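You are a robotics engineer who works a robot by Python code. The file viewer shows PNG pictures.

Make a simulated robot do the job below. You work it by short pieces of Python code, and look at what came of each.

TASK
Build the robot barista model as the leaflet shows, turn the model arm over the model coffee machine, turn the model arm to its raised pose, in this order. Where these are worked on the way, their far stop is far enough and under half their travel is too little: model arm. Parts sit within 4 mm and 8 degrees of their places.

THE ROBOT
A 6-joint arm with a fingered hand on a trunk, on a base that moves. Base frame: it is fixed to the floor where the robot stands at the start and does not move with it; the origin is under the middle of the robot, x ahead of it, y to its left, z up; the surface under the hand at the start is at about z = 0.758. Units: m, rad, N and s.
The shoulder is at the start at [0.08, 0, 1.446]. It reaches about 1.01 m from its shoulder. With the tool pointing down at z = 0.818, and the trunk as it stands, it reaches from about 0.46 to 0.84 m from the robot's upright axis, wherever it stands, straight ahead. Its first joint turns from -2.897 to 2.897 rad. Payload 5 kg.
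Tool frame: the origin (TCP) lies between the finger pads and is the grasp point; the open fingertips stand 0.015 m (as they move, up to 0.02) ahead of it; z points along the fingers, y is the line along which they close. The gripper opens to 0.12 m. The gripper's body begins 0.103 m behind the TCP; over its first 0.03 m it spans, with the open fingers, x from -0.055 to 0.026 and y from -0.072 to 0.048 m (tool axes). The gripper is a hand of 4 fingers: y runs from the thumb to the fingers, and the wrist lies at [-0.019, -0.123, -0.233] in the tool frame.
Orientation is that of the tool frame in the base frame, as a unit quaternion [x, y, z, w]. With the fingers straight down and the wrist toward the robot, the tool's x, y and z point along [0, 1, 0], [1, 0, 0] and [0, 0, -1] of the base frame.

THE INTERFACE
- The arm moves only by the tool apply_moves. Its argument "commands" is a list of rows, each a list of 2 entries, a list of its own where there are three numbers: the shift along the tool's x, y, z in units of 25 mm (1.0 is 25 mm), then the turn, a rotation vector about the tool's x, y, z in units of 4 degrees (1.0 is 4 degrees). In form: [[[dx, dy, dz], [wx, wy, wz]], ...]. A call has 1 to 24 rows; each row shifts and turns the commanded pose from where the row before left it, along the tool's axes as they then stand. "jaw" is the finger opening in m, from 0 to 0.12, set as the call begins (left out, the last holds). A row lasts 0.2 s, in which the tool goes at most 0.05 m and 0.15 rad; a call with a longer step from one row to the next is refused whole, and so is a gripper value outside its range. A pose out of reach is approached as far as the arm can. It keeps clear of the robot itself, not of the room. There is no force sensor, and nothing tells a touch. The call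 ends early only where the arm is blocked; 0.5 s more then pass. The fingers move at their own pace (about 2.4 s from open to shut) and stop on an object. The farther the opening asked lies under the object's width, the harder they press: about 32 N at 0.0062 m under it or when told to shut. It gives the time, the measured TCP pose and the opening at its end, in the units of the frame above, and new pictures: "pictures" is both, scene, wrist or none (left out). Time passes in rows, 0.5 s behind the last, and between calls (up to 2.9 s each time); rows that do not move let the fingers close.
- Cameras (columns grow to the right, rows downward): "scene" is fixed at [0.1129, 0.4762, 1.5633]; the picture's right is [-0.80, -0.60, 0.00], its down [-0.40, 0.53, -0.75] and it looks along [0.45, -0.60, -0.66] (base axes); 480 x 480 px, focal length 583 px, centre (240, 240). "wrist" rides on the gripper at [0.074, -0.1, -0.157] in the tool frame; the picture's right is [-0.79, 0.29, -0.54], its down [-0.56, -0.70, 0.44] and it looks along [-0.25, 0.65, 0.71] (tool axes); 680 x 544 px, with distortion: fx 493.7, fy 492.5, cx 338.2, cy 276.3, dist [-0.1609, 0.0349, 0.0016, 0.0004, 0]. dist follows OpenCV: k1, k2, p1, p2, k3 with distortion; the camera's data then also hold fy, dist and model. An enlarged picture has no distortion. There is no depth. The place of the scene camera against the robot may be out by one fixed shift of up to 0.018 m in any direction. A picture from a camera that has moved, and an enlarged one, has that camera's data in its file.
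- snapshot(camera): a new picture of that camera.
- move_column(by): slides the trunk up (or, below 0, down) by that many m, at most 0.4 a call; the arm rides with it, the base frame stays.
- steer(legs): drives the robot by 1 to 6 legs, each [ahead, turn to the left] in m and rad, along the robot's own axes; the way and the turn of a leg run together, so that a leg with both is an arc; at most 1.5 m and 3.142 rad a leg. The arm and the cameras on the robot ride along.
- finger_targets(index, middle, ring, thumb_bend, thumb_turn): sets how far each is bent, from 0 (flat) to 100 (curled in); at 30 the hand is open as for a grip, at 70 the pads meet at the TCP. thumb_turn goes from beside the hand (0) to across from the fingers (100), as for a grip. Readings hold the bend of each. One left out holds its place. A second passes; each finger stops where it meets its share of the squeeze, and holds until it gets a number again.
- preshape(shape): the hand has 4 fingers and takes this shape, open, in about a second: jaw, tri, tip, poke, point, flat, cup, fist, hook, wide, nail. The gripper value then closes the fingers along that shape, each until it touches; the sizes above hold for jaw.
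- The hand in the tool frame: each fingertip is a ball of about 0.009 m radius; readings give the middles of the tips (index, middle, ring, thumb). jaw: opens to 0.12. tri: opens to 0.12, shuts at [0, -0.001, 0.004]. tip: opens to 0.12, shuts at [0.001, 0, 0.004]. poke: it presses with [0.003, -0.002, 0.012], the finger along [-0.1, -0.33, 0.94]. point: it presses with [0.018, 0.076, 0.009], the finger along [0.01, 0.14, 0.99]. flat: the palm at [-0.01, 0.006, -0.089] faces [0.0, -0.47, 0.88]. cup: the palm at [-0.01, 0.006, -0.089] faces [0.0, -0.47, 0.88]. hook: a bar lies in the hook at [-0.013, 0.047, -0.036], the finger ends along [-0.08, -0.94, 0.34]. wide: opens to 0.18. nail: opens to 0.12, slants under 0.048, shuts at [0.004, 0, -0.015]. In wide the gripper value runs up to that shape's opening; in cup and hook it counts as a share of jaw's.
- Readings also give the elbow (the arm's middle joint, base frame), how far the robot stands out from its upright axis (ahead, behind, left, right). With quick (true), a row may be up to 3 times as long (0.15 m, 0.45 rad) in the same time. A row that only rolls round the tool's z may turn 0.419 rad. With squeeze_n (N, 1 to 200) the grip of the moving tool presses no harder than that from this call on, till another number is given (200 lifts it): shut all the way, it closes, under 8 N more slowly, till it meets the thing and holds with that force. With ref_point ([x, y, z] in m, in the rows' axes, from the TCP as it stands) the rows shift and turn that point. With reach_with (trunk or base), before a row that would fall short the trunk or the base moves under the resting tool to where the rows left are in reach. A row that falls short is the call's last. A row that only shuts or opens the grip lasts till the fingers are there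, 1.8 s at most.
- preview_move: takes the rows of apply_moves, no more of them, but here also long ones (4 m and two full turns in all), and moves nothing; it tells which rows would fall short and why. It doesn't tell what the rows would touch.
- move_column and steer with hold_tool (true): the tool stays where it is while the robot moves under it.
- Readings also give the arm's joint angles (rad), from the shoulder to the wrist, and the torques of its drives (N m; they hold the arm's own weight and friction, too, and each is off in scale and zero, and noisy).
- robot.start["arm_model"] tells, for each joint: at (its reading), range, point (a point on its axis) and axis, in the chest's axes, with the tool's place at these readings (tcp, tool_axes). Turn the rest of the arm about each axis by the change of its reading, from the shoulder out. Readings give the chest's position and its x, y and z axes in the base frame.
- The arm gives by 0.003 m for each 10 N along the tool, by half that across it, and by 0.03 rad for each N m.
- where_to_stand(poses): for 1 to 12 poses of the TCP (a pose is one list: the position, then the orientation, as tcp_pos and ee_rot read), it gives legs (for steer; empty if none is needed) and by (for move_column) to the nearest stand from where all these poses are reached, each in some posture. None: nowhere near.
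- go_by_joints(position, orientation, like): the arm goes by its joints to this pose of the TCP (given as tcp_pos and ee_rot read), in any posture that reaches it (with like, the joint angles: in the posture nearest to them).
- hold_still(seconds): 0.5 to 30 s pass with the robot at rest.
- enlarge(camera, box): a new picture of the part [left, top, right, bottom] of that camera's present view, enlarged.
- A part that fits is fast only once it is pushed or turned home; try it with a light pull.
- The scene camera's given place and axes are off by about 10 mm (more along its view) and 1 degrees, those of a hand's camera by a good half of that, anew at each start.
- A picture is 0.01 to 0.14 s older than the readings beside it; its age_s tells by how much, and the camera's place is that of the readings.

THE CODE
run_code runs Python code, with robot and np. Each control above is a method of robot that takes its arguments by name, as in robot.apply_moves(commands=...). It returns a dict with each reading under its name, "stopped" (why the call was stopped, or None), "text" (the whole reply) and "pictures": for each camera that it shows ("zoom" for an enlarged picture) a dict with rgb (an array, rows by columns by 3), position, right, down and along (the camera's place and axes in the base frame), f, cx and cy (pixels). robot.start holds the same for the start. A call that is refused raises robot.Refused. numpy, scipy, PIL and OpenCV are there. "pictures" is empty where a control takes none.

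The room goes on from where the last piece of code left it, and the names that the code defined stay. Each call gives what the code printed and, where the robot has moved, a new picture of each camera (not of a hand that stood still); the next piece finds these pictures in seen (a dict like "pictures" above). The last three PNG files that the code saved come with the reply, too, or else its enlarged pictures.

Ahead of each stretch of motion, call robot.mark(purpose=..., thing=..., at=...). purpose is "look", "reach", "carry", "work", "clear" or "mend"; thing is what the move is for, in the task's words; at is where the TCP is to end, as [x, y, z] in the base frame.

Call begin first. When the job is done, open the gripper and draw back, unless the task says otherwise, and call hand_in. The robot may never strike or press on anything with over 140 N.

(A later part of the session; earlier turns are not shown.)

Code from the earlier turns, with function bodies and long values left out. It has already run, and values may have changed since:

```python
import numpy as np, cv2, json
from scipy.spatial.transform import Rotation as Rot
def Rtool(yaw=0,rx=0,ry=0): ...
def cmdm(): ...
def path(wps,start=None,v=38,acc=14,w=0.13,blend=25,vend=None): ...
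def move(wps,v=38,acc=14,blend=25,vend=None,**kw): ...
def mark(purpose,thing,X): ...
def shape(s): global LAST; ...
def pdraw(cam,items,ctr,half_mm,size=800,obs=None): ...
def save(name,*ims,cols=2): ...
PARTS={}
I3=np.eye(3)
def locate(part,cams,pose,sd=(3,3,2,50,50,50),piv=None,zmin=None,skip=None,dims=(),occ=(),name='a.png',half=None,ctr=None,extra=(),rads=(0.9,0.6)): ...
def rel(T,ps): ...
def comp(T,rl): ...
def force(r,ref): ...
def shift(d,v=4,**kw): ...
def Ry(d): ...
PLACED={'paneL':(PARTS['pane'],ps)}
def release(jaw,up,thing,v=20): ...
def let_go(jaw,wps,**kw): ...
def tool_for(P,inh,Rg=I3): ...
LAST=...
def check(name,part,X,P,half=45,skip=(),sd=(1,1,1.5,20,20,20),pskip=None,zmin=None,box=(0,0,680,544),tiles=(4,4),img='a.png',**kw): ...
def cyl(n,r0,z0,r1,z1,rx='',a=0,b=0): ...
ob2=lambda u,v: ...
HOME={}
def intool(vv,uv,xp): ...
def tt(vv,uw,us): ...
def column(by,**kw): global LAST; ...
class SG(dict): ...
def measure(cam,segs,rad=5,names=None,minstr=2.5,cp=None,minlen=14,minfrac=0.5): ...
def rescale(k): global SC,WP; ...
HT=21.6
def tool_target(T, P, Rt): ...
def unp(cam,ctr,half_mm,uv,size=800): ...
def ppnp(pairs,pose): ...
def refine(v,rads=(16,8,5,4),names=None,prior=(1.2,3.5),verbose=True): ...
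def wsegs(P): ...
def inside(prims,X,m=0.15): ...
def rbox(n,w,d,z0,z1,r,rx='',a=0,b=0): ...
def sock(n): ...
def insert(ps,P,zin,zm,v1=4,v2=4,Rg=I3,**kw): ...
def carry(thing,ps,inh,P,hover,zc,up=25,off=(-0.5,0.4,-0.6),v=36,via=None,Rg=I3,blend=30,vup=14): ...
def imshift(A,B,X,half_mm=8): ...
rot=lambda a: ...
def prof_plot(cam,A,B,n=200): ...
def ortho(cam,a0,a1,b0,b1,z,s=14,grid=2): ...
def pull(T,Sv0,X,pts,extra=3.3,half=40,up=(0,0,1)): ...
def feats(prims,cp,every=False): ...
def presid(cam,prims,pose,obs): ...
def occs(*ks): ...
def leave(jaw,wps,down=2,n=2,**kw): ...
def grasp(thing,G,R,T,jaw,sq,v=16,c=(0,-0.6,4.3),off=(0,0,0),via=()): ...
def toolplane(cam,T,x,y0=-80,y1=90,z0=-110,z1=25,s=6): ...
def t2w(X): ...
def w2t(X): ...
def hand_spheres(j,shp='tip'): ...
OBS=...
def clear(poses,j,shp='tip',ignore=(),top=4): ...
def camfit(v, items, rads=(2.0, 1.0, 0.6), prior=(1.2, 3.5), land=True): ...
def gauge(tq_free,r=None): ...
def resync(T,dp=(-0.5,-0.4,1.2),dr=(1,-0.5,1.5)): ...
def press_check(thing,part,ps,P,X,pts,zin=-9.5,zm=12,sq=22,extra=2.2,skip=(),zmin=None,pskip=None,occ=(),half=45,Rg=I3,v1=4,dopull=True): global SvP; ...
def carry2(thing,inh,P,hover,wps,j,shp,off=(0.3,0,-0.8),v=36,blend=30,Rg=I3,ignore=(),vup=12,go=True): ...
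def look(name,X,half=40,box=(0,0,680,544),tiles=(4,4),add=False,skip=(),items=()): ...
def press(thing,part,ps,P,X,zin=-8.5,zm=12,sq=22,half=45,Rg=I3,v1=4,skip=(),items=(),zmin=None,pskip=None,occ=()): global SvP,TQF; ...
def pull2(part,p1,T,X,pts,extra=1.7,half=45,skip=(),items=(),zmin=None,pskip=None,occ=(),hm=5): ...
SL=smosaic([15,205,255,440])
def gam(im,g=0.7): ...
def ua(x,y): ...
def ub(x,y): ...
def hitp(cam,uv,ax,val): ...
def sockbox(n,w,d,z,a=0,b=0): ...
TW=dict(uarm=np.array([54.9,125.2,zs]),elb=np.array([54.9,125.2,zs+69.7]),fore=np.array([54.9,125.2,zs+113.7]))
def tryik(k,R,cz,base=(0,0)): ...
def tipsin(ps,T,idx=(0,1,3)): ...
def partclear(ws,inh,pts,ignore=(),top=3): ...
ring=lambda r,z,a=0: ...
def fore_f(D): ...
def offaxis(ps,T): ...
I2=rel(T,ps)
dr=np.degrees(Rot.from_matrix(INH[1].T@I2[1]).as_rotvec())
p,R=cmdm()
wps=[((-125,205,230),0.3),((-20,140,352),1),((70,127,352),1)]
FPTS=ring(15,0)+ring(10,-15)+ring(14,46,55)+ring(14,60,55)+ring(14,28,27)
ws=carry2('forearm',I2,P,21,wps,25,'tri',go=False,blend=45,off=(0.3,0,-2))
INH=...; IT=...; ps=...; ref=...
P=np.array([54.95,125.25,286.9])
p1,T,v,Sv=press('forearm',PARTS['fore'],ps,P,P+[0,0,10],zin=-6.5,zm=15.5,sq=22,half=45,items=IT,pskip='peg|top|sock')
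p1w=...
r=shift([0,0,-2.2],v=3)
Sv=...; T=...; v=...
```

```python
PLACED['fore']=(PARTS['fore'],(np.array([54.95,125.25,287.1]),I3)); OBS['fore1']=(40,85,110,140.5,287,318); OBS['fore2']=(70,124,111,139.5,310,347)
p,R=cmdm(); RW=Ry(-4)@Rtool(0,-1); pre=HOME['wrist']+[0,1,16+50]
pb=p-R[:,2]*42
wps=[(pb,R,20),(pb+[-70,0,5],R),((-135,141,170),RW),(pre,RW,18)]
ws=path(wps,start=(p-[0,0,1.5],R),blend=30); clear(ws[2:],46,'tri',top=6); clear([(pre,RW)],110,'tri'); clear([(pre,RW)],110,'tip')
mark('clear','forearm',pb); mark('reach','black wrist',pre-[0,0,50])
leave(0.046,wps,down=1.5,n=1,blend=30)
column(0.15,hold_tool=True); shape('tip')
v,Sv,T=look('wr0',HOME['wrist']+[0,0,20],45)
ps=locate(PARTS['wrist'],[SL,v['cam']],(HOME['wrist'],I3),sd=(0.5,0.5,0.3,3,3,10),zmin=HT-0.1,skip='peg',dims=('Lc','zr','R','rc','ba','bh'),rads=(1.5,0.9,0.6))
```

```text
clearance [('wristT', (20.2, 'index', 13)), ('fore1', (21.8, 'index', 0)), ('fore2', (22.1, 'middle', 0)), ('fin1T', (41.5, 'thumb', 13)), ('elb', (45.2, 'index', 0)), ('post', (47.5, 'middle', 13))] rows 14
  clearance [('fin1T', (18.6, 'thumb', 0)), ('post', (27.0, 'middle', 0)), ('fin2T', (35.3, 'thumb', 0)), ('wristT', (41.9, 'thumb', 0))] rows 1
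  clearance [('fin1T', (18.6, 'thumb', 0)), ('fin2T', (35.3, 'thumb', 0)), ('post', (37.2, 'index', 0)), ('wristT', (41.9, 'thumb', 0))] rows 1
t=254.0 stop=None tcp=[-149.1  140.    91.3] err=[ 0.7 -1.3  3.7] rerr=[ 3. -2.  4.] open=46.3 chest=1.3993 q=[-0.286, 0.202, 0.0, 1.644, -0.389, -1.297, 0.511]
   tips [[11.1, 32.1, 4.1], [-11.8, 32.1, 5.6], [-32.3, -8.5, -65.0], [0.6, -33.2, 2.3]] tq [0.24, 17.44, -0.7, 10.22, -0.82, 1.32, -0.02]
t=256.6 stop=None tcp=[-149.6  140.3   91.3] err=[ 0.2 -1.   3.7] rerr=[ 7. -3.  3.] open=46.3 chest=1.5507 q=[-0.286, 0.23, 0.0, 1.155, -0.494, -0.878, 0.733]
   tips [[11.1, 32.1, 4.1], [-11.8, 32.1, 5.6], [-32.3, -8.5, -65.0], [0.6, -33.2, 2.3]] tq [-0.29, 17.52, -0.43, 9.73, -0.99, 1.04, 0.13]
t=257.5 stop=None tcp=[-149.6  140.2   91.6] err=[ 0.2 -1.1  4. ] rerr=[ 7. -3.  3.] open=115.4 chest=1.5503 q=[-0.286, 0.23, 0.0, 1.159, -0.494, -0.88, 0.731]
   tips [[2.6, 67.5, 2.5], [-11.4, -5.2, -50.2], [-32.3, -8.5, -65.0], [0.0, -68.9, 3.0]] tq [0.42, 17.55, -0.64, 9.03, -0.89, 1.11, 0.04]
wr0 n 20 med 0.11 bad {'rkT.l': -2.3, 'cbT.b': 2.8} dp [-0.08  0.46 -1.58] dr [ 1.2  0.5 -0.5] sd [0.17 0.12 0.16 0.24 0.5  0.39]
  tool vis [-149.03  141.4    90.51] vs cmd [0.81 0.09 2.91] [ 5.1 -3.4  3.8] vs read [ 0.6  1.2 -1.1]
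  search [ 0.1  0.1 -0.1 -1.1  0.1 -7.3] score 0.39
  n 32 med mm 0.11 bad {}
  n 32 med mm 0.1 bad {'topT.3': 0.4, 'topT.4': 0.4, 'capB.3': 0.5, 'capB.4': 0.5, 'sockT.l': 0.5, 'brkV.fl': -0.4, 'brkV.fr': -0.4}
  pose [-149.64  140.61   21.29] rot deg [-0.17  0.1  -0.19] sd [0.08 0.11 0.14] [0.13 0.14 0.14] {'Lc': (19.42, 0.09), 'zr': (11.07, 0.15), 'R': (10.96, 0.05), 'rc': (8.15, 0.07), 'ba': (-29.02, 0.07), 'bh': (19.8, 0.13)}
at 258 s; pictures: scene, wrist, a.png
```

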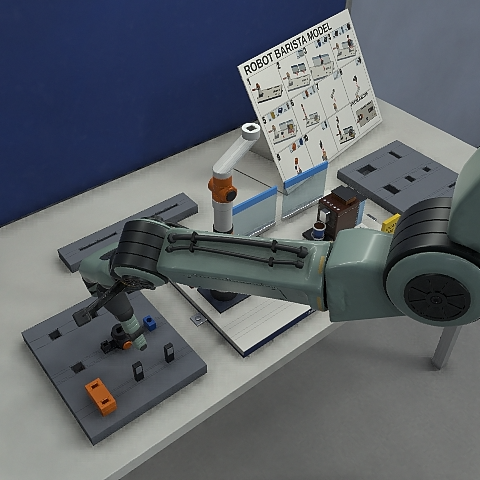

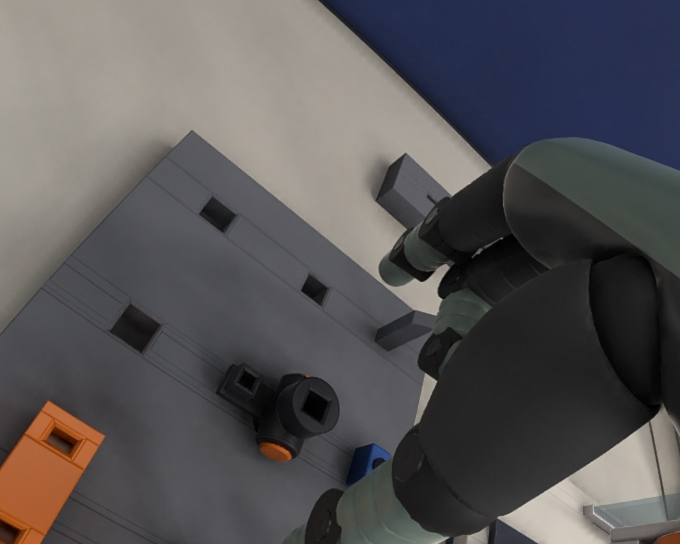

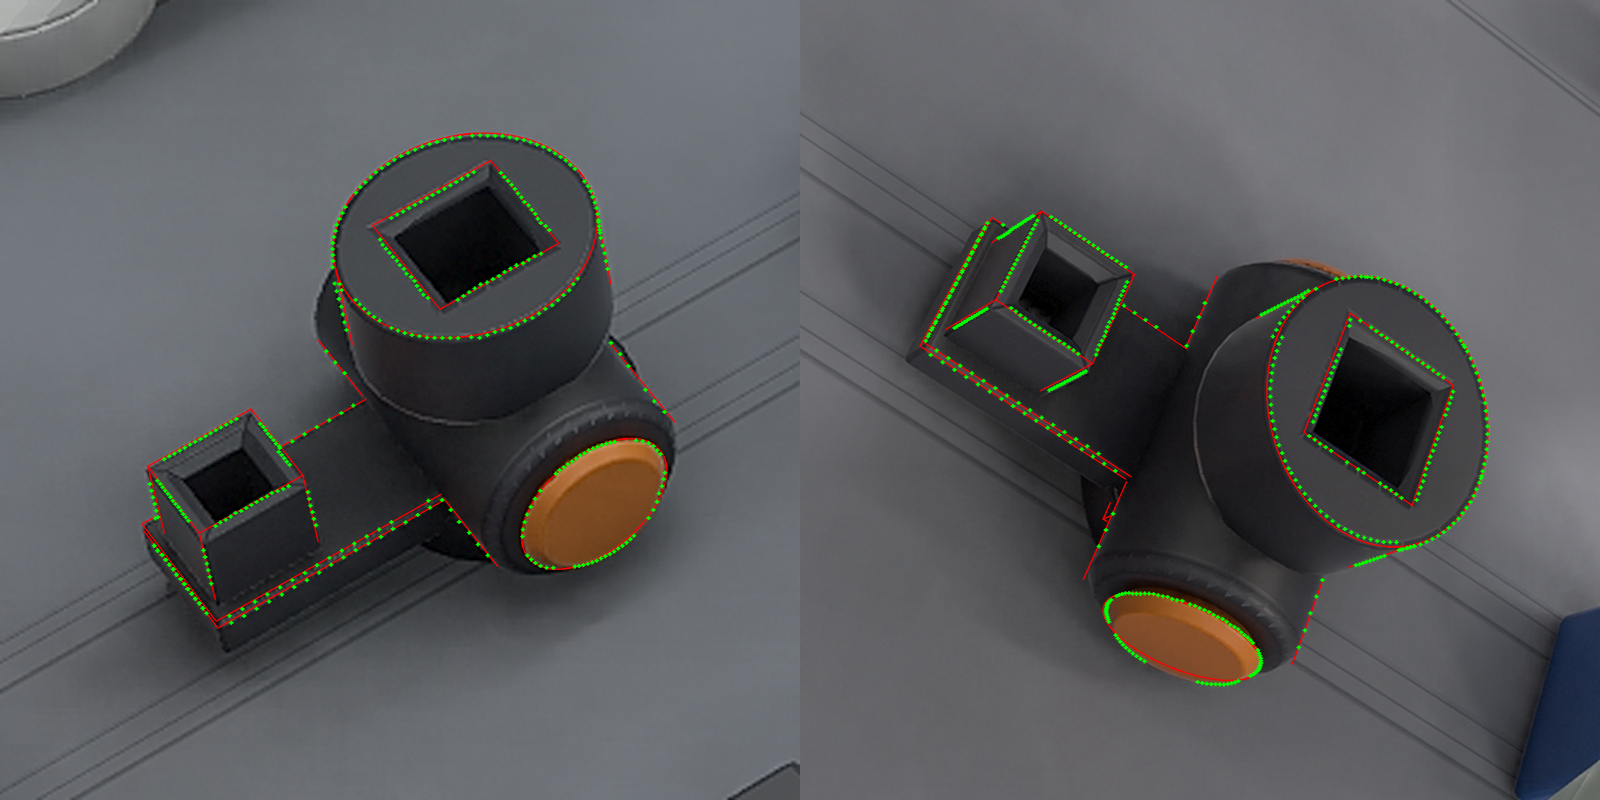

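```python
resync(T,dp=(0,0,1.8),dr=(4,-2,2))
HOME['wrist']=np.array([-149.75,140.45,21.5]); PARTS['wrist']['d'].update(pw=12,ph=12,zr=11.5)
r=grasp('black wrist',HOME['wrist']+[0,0,11.8],RW,T,0.050,16,v=12,c=(0.9,-1.2,4.0),off=(0,0,-0.3))
v,Sv,T=look('wr1',HOME['wrist']+[0,0,20],10)
ps=locate(PARTS['wrist'],[v['cam']],(HOME['wrist'],I3),sd=(0.4,0.4,0.5,20,20,40),zmin=HT-0.1,skip='peg|cap')
INH=rel(T,ps); print(tipsin(ps,T,(0,3)))
```

```text
t=259.0 stop=None tcp=[-150.4  140.7   39.1] err=[-1.2 -0.9  3.8] rerr=[1. 1. 5.] open=52.1 chest=1.5503 q=[-0.283, 0.3, 0.0, 0.89, -0.578, -0.712, 0.862]
   tips [[-0.3, 35.2, 4.2], [-11.5, -4.5, -55.4], [-32.3, -8.5, -65.0], [-0.4, -37.2, 3.9]] tq [-0.4, 18.52, -0.32, 9.06, -0.98, 0.84, 0.05]
t=260.7 stop=None tcp=[-150.6  141.1   39.2] err=[-1.4 -0.5  3.9] rerr=[1. 1. 5.] open=30.1 chest=1.5503 q=[-0.283, 0.3, 0.0, 0.892, -0.579, -0.712, 0.864]
   tips [[0.4, 22.8, 4.9], [-11.3, -3.9, -64.4], [-33.8, -8.2, -73.2], [0.2, -25.8, 3.1]] tq [0.83, 18.34, -0.04, 8.68, -0.78, 0.72, -0.01]
wr1 n 23 med 0.19 bad {'rkT.f#0': 2.2, 'rkT.l': -2.5, 'cbT.b': 1.9} dp [ 0.95  1.97 -0.81] dr [ 1.3  0.4 -1. ] sd [0.09 0.1  0.08 0.18 0.32 0.3 ]
  tool vis [-149.63  141.68   37.82] vs cmd [-0.5   0.1   2.55] [ 1.3 -1.1  5.7] vs read [ 0.9  0.6 -1.3]
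  search [ 0.  -0.1 -0.3 10.9 10.2 10.8] score 0.37
  n 24 med mm 0.1 bad {'sockT.f': 0.4}
  pose [-149.69  140.52   21.15] rot deg [0.75 0.65 1.  ] sd [0.12 0.15 0.15] [0.22 0.2  0.19] {}
[[0.2, 24.2, 11.8], [-0.4, -24.4, 13.5]]
at 261 s; pictures: scene, wrist, a.png
```

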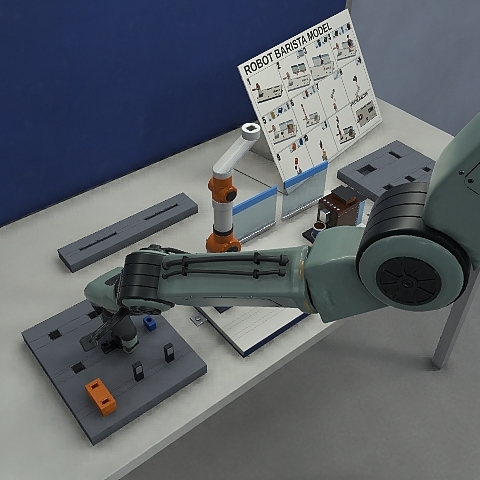

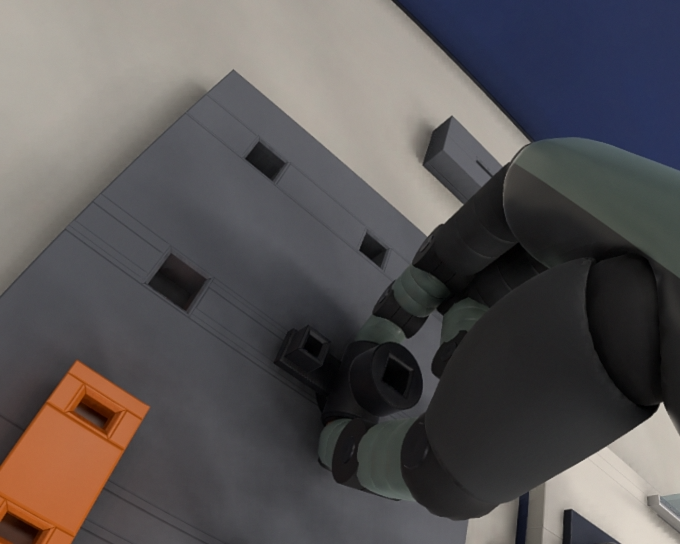

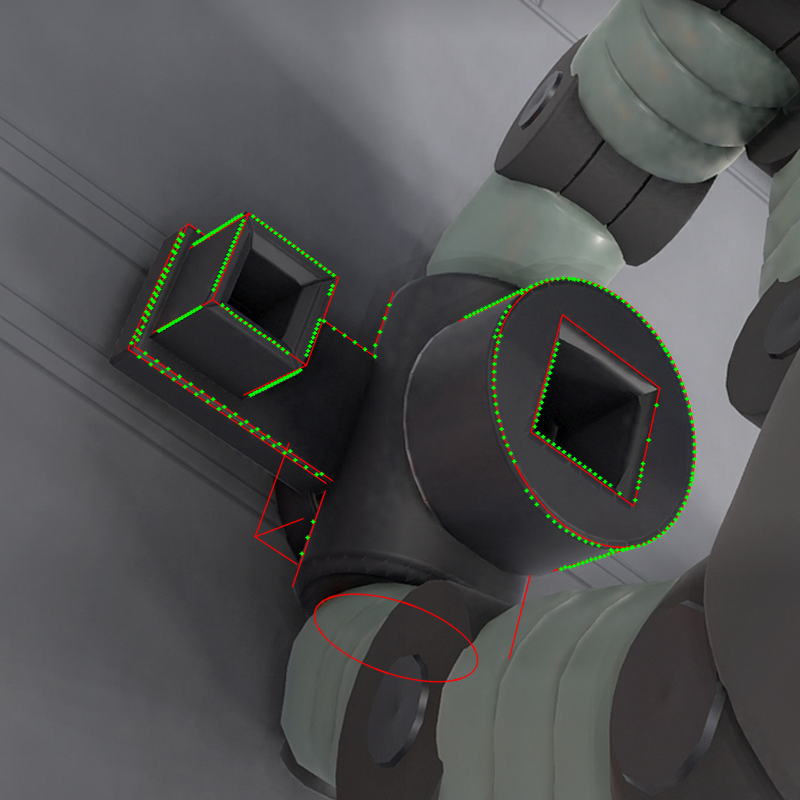

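```python
P=PLACED['fore'][1][0]+[54.9,0,59.5]; TW['wrist']=P
del OBS['wristT']; p,R=cmdm()
wps=[(p+[0,0,24],0,12),((-125,138,240),0.3),((35,128,398),1),((108,126.5,397),1)]
WPTS=ring(12,0)+ring(9,-12)+[(-36,-8,5),(-36,8,5)]
ws=carry2('black wrist',INH,P,19,wps,31,'tip',go=False,blend=45,off=(0.3,0,-1.8)); partclear(ws[2:],INH,WPTS)
r=carry2('black wrist',INH,P,19,wps,31,'tip',blend=45,off=(0.3,0,-1.8)); ref=LAST
IT=[(*PLACED['sh'],'sock|topT'),(*PLACED['uarm'],'peg|sock|topT'),(*PLACED['elb'],'peg|cap|sock|topT'),(*PLACED['fore'],'peg|top|sock')]
v,Sv,T=look('wr2',P+[-10,0,10],60,items=IT)
ps=locate(PARTS['wrist'],[Sv,v['cam']],comp(T,INH),sd=(1,1,1,40,50,40),piv=(0,0,12),extra=[PLACED['fore']],ctr=np.array([-10,0,5]),half=48,skip='cap')
print(rel(T,ps)[0],INH[0],tipsin(ps,T,(0,3)))
pf=locate(PARTS['fore'],[Sv,v['cam']],PLACED['fore'][1],sd=(0.3,0.3,0.3,8,12,8),name='b.png',skip='peg|sock',occ=[(PARTS['wrist']['f'](PARTS['wrist']['d']),ps)]); print(pf[0]+pf[1]@[PARTS['fore']['d']['da'],0,PARTS['fore']['d']['h']])
```

```text
clearance [('fore2', (21.4, 'index', 16)), ('trayL', (42.4, 'index', 0)), ('fin1T', (44.4, 'thumb', 0)), ('camT', (48.8, 'thumb', 0))] rows 17
  part clearance [('fore2', (4.8, 16)), ('trayL', (27.3, 0)), ('fore1', (34.6, 10))]
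  clearance [('fore2', (21.4, 'index', 16)), ('trayL', (42.4, 'index', 0)), ('fin1T', (44.4, 'thumb', 0)), ('camT', (48.8, 'thumb', 0))] rows 17
t=265.0 stop=None tcp=[111.3 124.8 381.9] err=[ 1.2 -1.8  1.4] rerr=[7. 3. 0.] open=30.1 chest=1.5503 q=[0.311, 0.161, 0.0, 2.15, -0.033, -1.651, -0.087]
   tips [[0.4, 22.8, 4.9], [-10.7, -2.7, -69.5], [-32.8, -5.9, -76.6], [0.2, -25.8, 3.1]] tq [0.24, 15.0, 0.0, 9.2, -0.21, 1.53, 0.08]
  camfit dp [-0.65  0.51 -0.63] dr [ 2.7 -0.6  0.2] tool [110.61 125.07 380.94] vs cmd [ 0.57 -1.55  0.49] [(9, np.float64(0.14)), (16, np.float64(0.05)), (5, np.float64(0.06)), (8, np.float64(0.06))] 38 0.19
  tool vis [110.61 125.07 380.94] vs cmd [ 0.57 -1.55  0.49] [8.2 0.3 2.9] vs read [-0.6  0.3 -0.9]
  search [ -0.2  -0.4   0.4   0.4 -14.1  -8.5] score 0.32
  n 27 med mm 0.16 bad {'sockT.b': 0.4, 'brkT.r': 0.4, 'brkV.fl': -0.4, 'pegV.bl': -0.5}
  n 28 med mm 0.09 bad {'topT.3': 0.4, 'sockT.f': 0.5, 'sockT.l': 0.5, 'brkV.fl': -0.5, 'brkV.fr': -0.5, 'armB.l': 0.4}
  pose [110.54 123.28 364.9 ] rot deg [ 0.56 -0.77 -0.41] sd [0.06 0.08 0.09] [0.12 0.12 0.14] {}
[ 1.3316 -1.9492 15.9644] [ 1.2152 -1.3994 16.6053] [[0.3, 24.7, 11.1], [0.2, -23.9, 12.9]]
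  search [ 0.  -0.2  0.5  1.   3.5 -1.5] score 0.51
  n 20 med mm 0.08 bad {}
  n 17 med mm 0.06 bad {}
  pose [ 54.86 124.94 287.99] rot deg [-0.13  0.11 -0.35] sd [0.05 0.06 0.07] [0.18 0.08 0.17] {}
[109.6583 124.7364 347.2903]
at 265 s; pictures: scene, wrist, a.png, b.png
```

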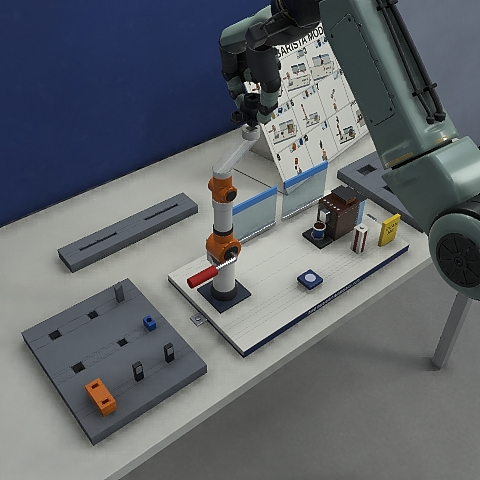

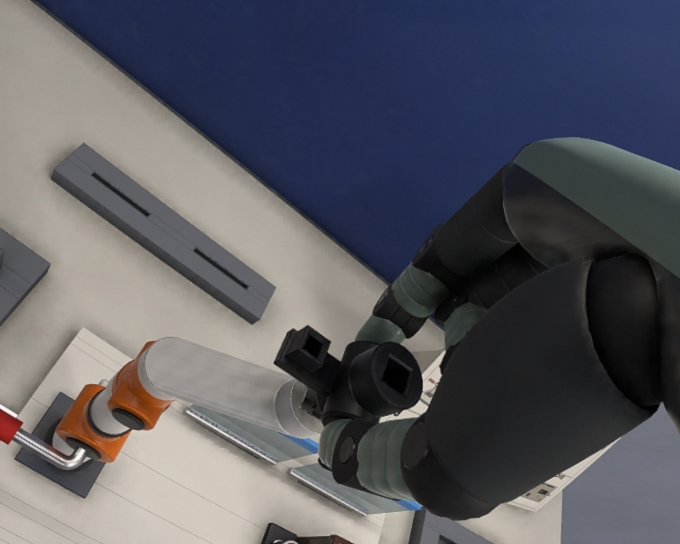

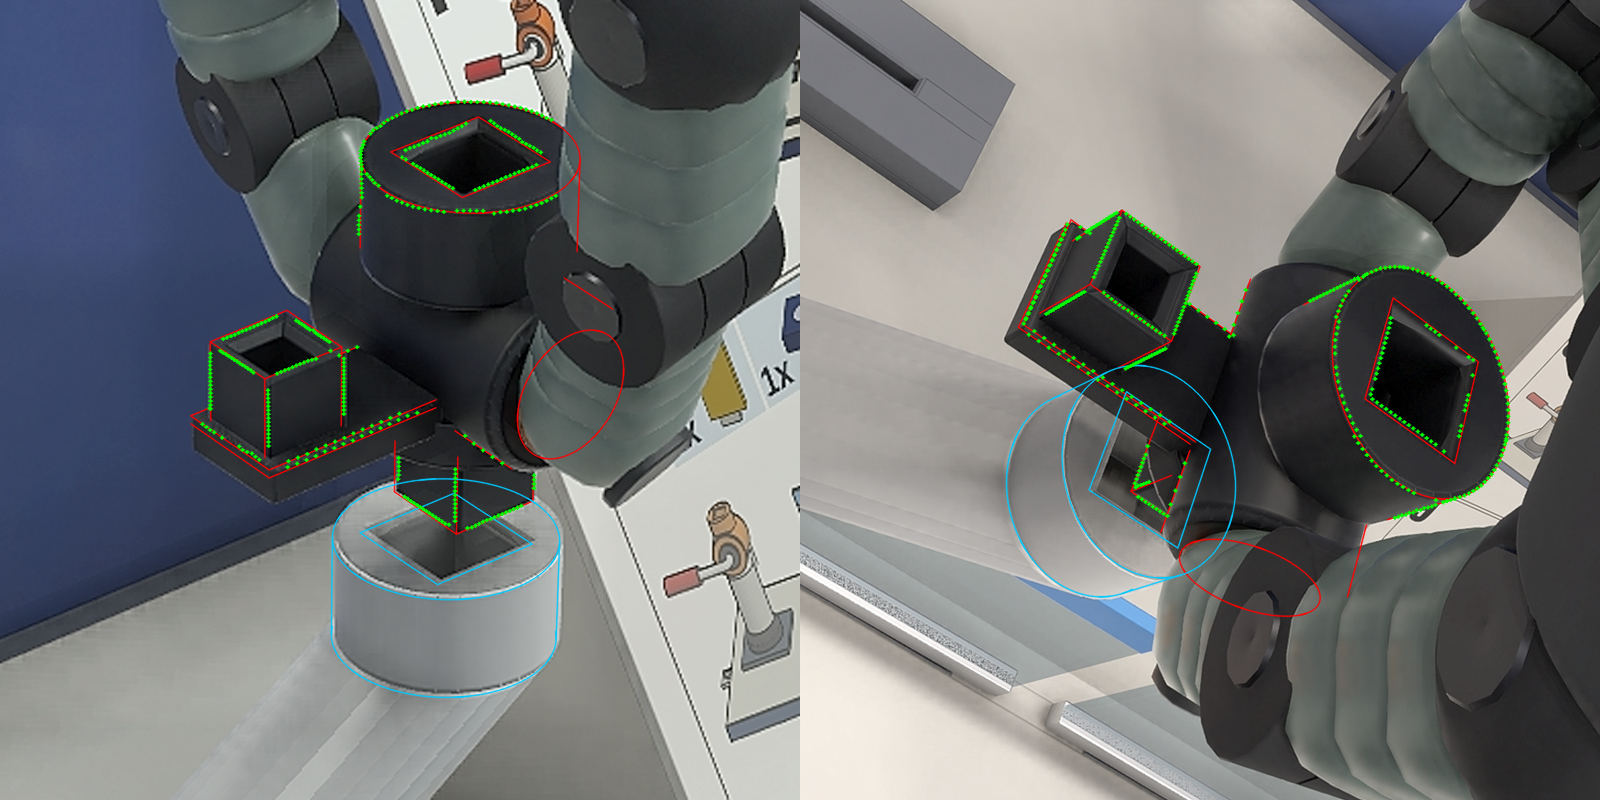

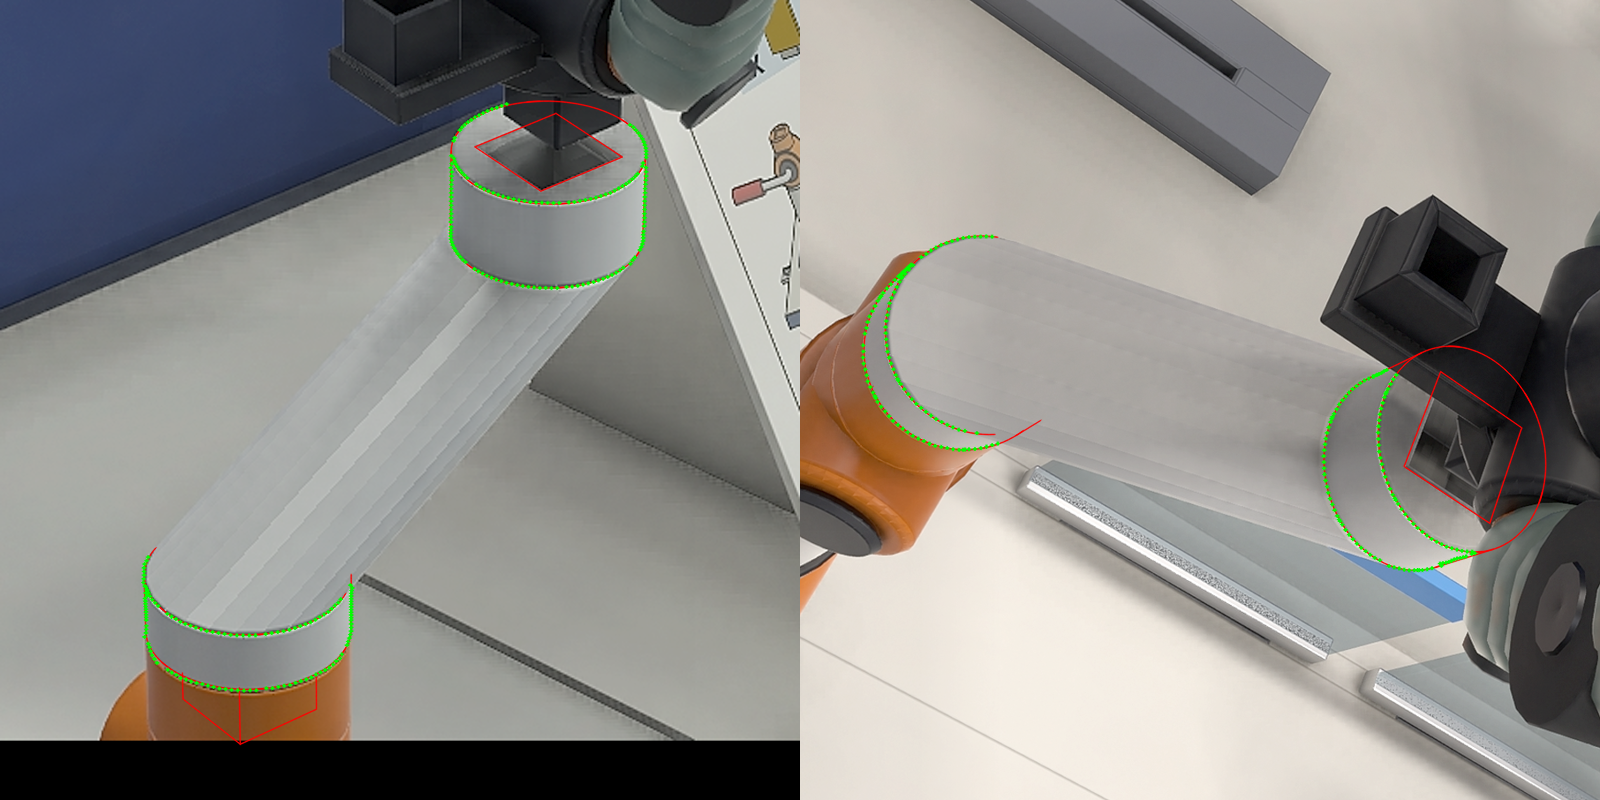

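```python
import inspect
print(ps, pf, cmdm())
```

```text
(array([110.5444, 123.2837, 364.9041]), array([[ 0.9999,  0.007 , -0.0135],
       [-0.0071,  0.9999, -0.0097],
       [ 0.0135,  0.0098,  0.9999]])) (array([ 54.8639, 124.9382, 287.987 ]), array([[ 1.    ,  0.0062,  0.002 ],
       [-0.0062,  1.    ,  0.0023],
       [-0.002 , -0.0023,  1.    ]])) (array([110.0461, 126.6235, 380.4516]), array([[-0.9967,  0.0124,  0.0802],
       [ 0.0125,  0.9999,  0.0006],
       [-0.0802,  0.0016, -0.9968]]))
at 265 s; pictures: none, as the robot has not moved
```

```python
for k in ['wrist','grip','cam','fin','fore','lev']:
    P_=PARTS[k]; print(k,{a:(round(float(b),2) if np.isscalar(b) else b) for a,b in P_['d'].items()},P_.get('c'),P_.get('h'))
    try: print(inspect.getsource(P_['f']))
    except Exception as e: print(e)
print([ (it[1][0].round(1),it[2]) for it in IT])
print({k:np.round(v_,1).tolist() for k,v_ in OBS.items()})
print(TW); print(LAST['text'])
save('a.png',pdraw(Sv,[(PARTS['wrist'],ps),(PARTS['fore'],pf)],np.array([105,124,360.]),60),pdraw(v['cam'],[(PARTS['wrist'],ps),(PARTS['fore'],pf)],np.array([105,124,360.]),60))
```

```text
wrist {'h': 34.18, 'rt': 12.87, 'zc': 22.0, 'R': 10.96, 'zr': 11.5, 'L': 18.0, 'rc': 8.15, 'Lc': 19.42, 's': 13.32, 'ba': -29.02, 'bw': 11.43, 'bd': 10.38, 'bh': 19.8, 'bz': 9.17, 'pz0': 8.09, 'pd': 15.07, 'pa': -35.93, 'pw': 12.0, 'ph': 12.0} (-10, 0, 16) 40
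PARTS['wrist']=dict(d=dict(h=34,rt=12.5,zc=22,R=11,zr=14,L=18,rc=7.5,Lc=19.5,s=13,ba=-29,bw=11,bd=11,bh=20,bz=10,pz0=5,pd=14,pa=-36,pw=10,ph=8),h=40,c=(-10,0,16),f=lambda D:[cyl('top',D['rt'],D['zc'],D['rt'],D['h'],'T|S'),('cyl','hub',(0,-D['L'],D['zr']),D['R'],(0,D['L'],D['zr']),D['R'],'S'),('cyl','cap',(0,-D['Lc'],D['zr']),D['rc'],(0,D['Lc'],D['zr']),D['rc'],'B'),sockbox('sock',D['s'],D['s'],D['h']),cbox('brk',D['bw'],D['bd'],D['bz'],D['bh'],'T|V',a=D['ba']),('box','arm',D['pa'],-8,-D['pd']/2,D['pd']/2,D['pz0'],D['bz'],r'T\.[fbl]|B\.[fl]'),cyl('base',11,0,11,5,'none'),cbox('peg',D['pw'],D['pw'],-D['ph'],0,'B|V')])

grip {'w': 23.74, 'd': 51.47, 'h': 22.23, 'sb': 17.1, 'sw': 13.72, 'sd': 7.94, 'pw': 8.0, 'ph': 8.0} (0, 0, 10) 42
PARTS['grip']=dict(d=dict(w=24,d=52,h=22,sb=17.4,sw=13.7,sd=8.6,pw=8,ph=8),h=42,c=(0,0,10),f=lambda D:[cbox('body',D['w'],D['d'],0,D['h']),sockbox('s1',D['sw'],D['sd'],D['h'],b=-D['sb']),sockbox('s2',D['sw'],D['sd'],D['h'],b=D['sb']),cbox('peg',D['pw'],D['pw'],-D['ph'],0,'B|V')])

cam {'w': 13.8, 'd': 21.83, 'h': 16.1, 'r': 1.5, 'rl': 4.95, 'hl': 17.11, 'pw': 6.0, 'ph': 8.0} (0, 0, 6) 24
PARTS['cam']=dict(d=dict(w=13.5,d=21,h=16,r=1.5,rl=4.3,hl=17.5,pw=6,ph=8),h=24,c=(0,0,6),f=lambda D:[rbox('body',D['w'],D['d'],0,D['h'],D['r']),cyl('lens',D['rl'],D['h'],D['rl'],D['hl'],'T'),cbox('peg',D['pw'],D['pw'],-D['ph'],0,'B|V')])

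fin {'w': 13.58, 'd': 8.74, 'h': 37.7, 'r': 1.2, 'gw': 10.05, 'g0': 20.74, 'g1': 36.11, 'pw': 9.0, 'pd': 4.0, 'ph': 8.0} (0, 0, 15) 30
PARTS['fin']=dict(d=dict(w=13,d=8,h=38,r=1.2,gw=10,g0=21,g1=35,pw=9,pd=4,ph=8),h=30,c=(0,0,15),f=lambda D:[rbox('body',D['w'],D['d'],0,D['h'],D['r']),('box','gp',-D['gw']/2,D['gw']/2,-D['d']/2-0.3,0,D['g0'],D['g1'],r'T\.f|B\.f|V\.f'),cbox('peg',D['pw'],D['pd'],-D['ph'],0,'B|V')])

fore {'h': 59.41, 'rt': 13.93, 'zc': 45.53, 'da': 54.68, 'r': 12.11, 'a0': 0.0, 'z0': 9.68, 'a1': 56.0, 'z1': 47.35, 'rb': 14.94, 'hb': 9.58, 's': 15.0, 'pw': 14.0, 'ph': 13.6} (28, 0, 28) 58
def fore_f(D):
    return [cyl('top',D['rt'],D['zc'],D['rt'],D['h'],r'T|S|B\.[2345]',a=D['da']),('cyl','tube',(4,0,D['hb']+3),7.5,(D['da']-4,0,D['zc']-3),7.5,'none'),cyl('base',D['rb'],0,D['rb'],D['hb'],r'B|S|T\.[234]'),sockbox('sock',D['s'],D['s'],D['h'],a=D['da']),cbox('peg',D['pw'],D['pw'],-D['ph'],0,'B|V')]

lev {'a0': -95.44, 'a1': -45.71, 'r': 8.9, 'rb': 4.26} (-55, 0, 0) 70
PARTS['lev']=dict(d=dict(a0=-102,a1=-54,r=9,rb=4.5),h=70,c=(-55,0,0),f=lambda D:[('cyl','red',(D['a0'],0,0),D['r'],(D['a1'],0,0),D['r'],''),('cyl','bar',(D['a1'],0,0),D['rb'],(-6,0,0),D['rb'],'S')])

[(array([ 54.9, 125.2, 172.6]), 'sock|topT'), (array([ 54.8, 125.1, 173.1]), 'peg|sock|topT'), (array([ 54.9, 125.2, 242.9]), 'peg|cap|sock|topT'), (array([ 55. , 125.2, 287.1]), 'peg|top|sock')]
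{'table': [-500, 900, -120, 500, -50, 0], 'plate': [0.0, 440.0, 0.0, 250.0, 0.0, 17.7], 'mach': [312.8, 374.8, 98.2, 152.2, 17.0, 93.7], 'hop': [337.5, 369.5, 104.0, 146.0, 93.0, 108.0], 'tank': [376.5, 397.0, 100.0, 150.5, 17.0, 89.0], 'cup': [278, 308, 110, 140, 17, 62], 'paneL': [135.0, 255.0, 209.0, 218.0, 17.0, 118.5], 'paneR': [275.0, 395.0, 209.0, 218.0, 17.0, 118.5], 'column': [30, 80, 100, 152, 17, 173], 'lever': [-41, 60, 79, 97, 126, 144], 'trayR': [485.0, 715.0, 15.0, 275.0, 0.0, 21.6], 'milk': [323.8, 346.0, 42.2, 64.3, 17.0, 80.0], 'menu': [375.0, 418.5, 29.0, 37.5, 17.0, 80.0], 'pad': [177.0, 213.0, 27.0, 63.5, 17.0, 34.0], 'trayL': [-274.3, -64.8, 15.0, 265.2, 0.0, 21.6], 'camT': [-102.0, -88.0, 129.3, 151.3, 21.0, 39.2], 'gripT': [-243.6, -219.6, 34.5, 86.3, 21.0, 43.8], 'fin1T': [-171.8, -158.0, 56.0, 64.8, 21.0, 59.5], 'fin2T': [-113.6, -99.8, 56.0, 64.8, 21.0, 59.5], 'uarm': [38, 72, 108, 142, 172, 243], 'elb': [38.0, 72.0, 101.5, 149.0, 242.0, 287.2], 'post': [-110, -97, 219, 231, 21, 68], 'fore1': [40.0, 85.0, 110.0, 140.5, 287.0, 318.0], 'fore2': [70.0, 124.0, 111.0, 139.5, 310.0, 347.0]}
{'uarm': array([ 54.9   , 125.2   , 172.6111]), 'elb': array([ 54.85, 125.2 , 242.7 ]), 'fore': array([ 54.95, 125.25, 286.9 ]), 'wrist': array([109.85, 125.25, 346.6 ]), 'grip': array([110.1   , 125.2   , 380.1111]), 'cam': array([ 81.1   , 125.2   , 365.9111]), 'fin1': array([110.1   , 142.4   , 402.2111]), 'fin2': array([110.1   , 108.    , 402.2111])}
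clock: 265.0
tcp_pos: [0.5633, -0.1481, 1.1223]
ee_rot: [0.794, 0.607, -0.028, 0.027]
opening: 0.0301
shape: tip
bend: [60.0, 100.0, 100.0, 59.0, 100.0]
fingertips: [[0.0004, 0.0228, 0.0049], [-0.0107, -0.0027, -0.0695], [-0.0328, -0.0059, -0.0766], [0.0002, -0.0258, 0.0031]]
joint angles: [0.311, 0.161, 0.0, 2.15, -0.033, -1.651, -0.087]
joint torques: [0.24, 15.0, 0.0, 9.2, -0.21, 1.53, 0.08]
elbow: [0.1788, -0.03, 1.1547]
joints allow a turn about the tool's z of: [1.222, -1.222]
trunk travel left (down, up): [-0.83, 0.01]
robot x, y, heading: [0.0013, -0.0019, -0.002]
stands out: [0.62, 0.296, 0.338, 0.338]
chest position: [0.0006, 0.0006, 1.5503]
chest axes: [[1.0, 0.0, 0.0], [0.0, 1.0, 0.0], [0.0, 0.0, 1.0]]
at 265 s; pictures: a.png
```

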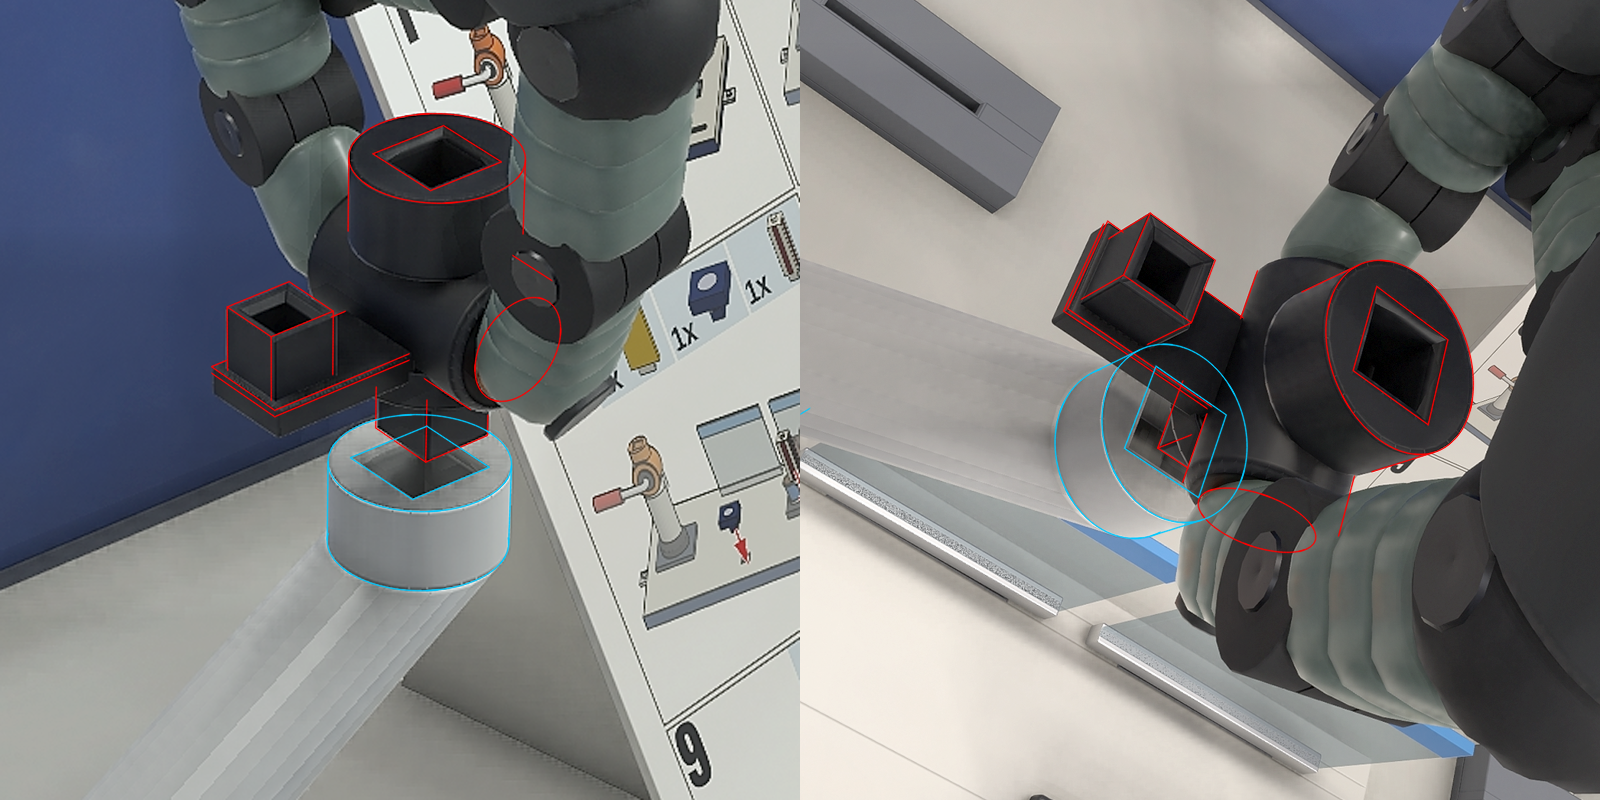

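```python
PW=np.array([109.7,124.75,347.3]); Xw=np.array([102,124,358.])
p1,T,v,Sv=press('black wrist',PARTS['wrist'],ps,PW,Xw,zin=-7.5,zm=13.5,sq=22,half=55,items=IT,pskip='peg|cap')
pf2=locate(PARTS['fore'],[Sv],pf,sd=(1,1,0.5,20,20,20),skip='peg|sock|topT',name=None,occ=[(PARTS['wrist'],p1)]) 
save('a.png',*[pdraw(c,[(PARTS['wrist'],p1),(PARTS['fore'],pf2)],Xw,60) for c in (Sv,v['cam'])])
```

```text
t=266.7 stop=None tcp=[111.2 125.  362.6] err=[ 1.8 -3.3  7.3] rerr=[11.  4.  0.] open=28.9 chest=1.5501 q=[0.321, 0.143, 0.0, 2.108, -0.012, -1.6, -0.089]
   tips [[0.4, 22.8, 4.9], [-10.9, -1.4, -69.5], [-32.6, -4.7, -77.6], [-0.1, -25.3, 3.0]] tq [0.42, 10.03, -0.77, 3.89, 0.1, -0.17, -0.12]
  press N -12.9 [ 1.4  0.8 12. ]
  camfit dp [-3.21 -0.73 -1.76] dr [ 2.5 -2.2 -5.9] tool [110.29 126.14 362.24] vs cmd [ 0.9  -2.09  6.92] [(8, np.float64(0.14)), (16, np.float64(0.05)), (4, np.float64(0.1)), (8, np.float64(0.07))] 38 0.18
  tool vis [110.29 126.14 362.24] vs cmd [ 0.9  -2.09  6.92] [11.9 -2.8 -1.5] vs read [-0.9  1.2 -0.3]
  search [ 0.  -0.1 -0.2 -0.3  9.3 -6.9] score 0.28
  n 22 med mm 0.14 bad {'topT.3': -0.4, 'sockT.b': 0.5, 'brkT.r': 0.5, 'brkT.l': 0.4}
  pose [109.73 124.7  347.25] rot deg [ 0.12  0.66 -0.46] sd [0.23 0.25 0.2 ] [0.33 0.26 0.35] {}
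  search [  0.1  -0.2   0.2   0.3  -9.6 -13.5] score 0.46
  n 13 med mm 0.03 bad {}
  pose [ 54.91 124.8  288.21] rot deg [-0.16 -0.16 -0.92] sd [0.36 0.47 0.37] [0.55 0.42 0.51] {}
at 267 s; pictures: scene, wrist, a.png
```

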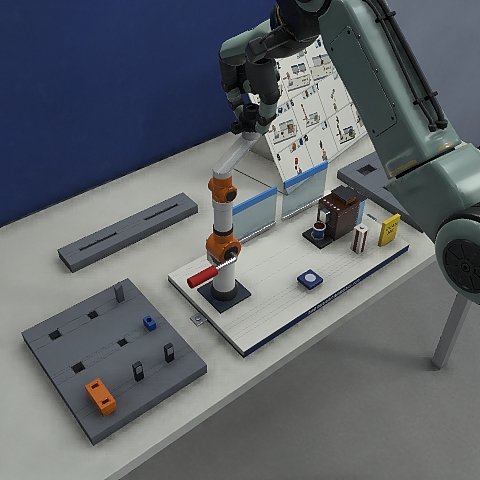

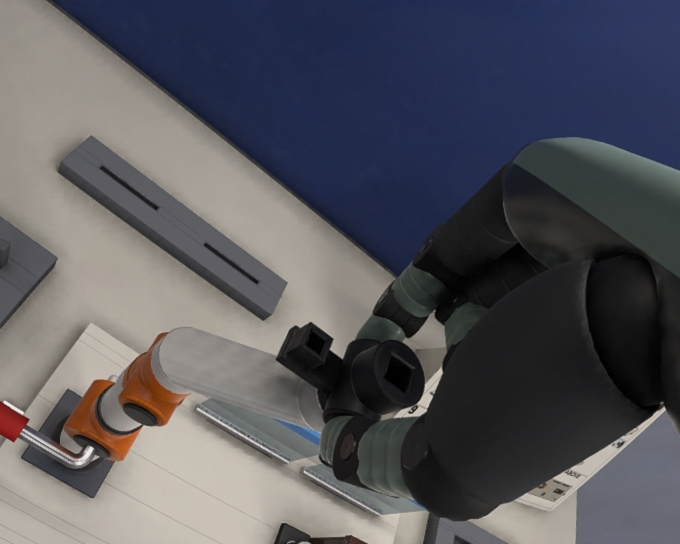

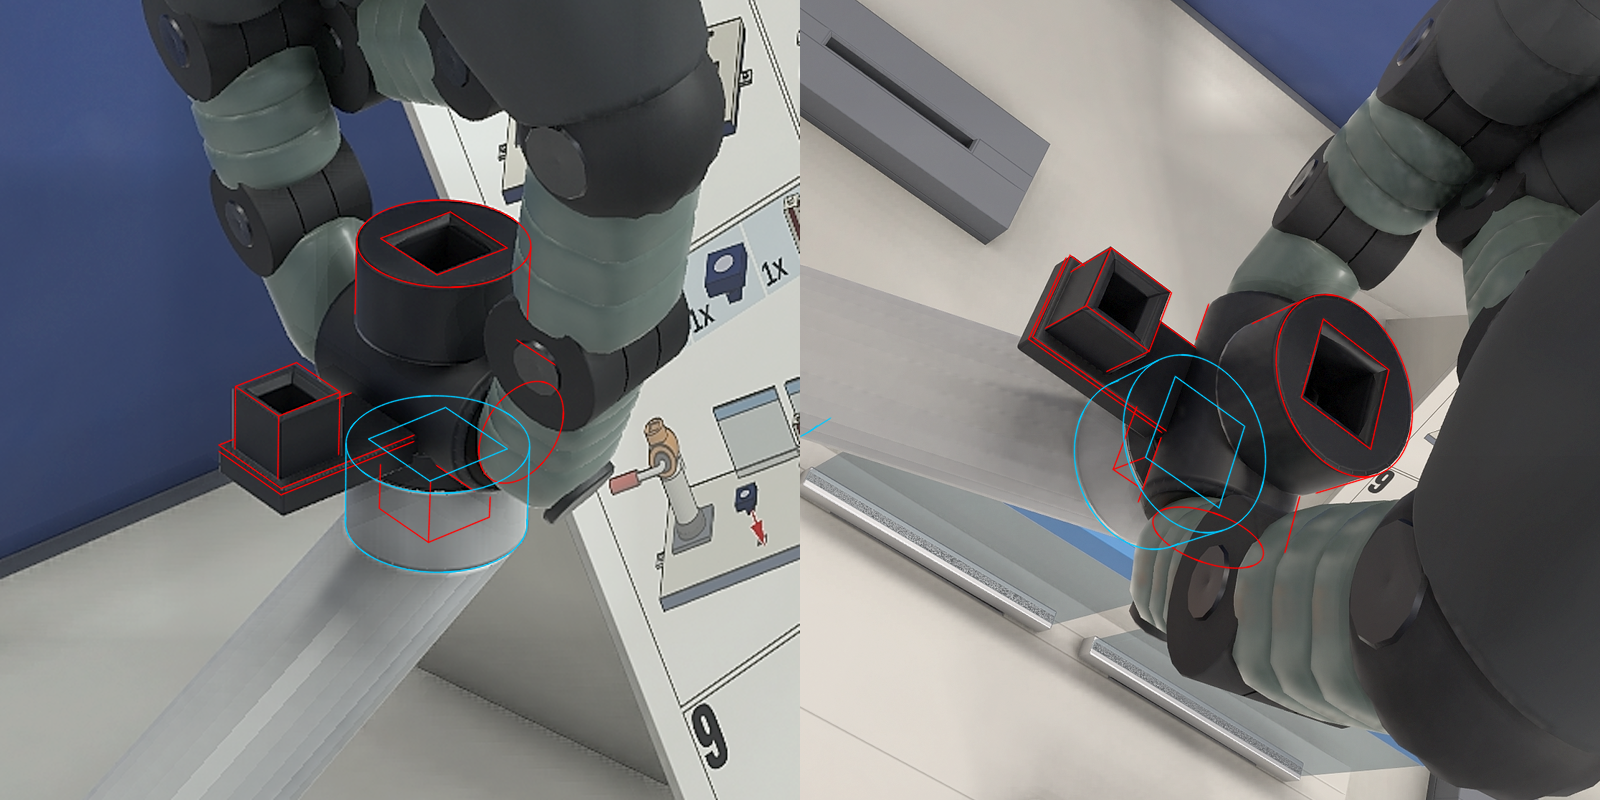

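```python
pts=[p1[0]+[0,0,34],p1[0]+[-29,0,19],p1[0]+[-33,-5,10],pf2[0]+[55,-13,50]]
p2,T,v,Sv=pull2(PARTS['wrist'],p1,T,Xw,pts,extra=1.2,half=55,items=IT,pskip='peg|cap',hm=7)
```

```text
t=267.4 stop=None tcp=[109.5 126.1 364.2] err=[ 0.1 -2.2  0.8] rerr=[ 7.  2. -2.] open=28.8 chest=1.5501 q=[0.318, 0.143, 0.0, 2.115, -0.014, -1.613, -0.087]
   tips [[0.4, 22.8, 4.9], [-10.9, -1.4, -69.5], [-32.6, -4.7, -77.6], [1.2, -25.0, 2.9]] tq [-1.09, 15.08, -0.18, 9.02, 0.24, 1.08, 0.08]
  pull N -0.9 [ 1.8  1.9 -0.2]
  camfit dp [-0.16  0.42 -0.71] dr [-0.2  0.1  0.4] tool [109.67 125.93 363.3 ] vs cmd [ 0.28 -2.3  -0.07] [(8, np.float64(0.09)), (16, np.float64(0.11)), (5, np.float64(0.05)), (8, np.float64(0.11))] 40 0.19
  tool vis [109.67 125.93 363.3 ] vs cmd [ 0.28 -2.3  -0.07] [5.4 0.9 2.8] vs read [ 0.2 -0.1 -0.9]
  image shift [([-0.37, 0.01], 0.993), ([-0.42, 0.13], 0.985), ([-0.53, 0.21], 0.998), ([-0.18, -0.13], 0.985)]
  search [ -0.2   0.1  -0.   -5.1 -10.1  -3.3] score 0.28
  n 21 med mm 0.14 bad {'topT.4': -0.4, 'sockT.b': 0.5, 'brkT.r': 0.5}
  pose [109.46 124.89 347.27] rot deg [-0.13  0.25 -0.59] sd [0.23 0.25 0.2 ] [0.32 0.27 0.35] {}
at 267 s; pictures: scene, wrist, b.png
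```

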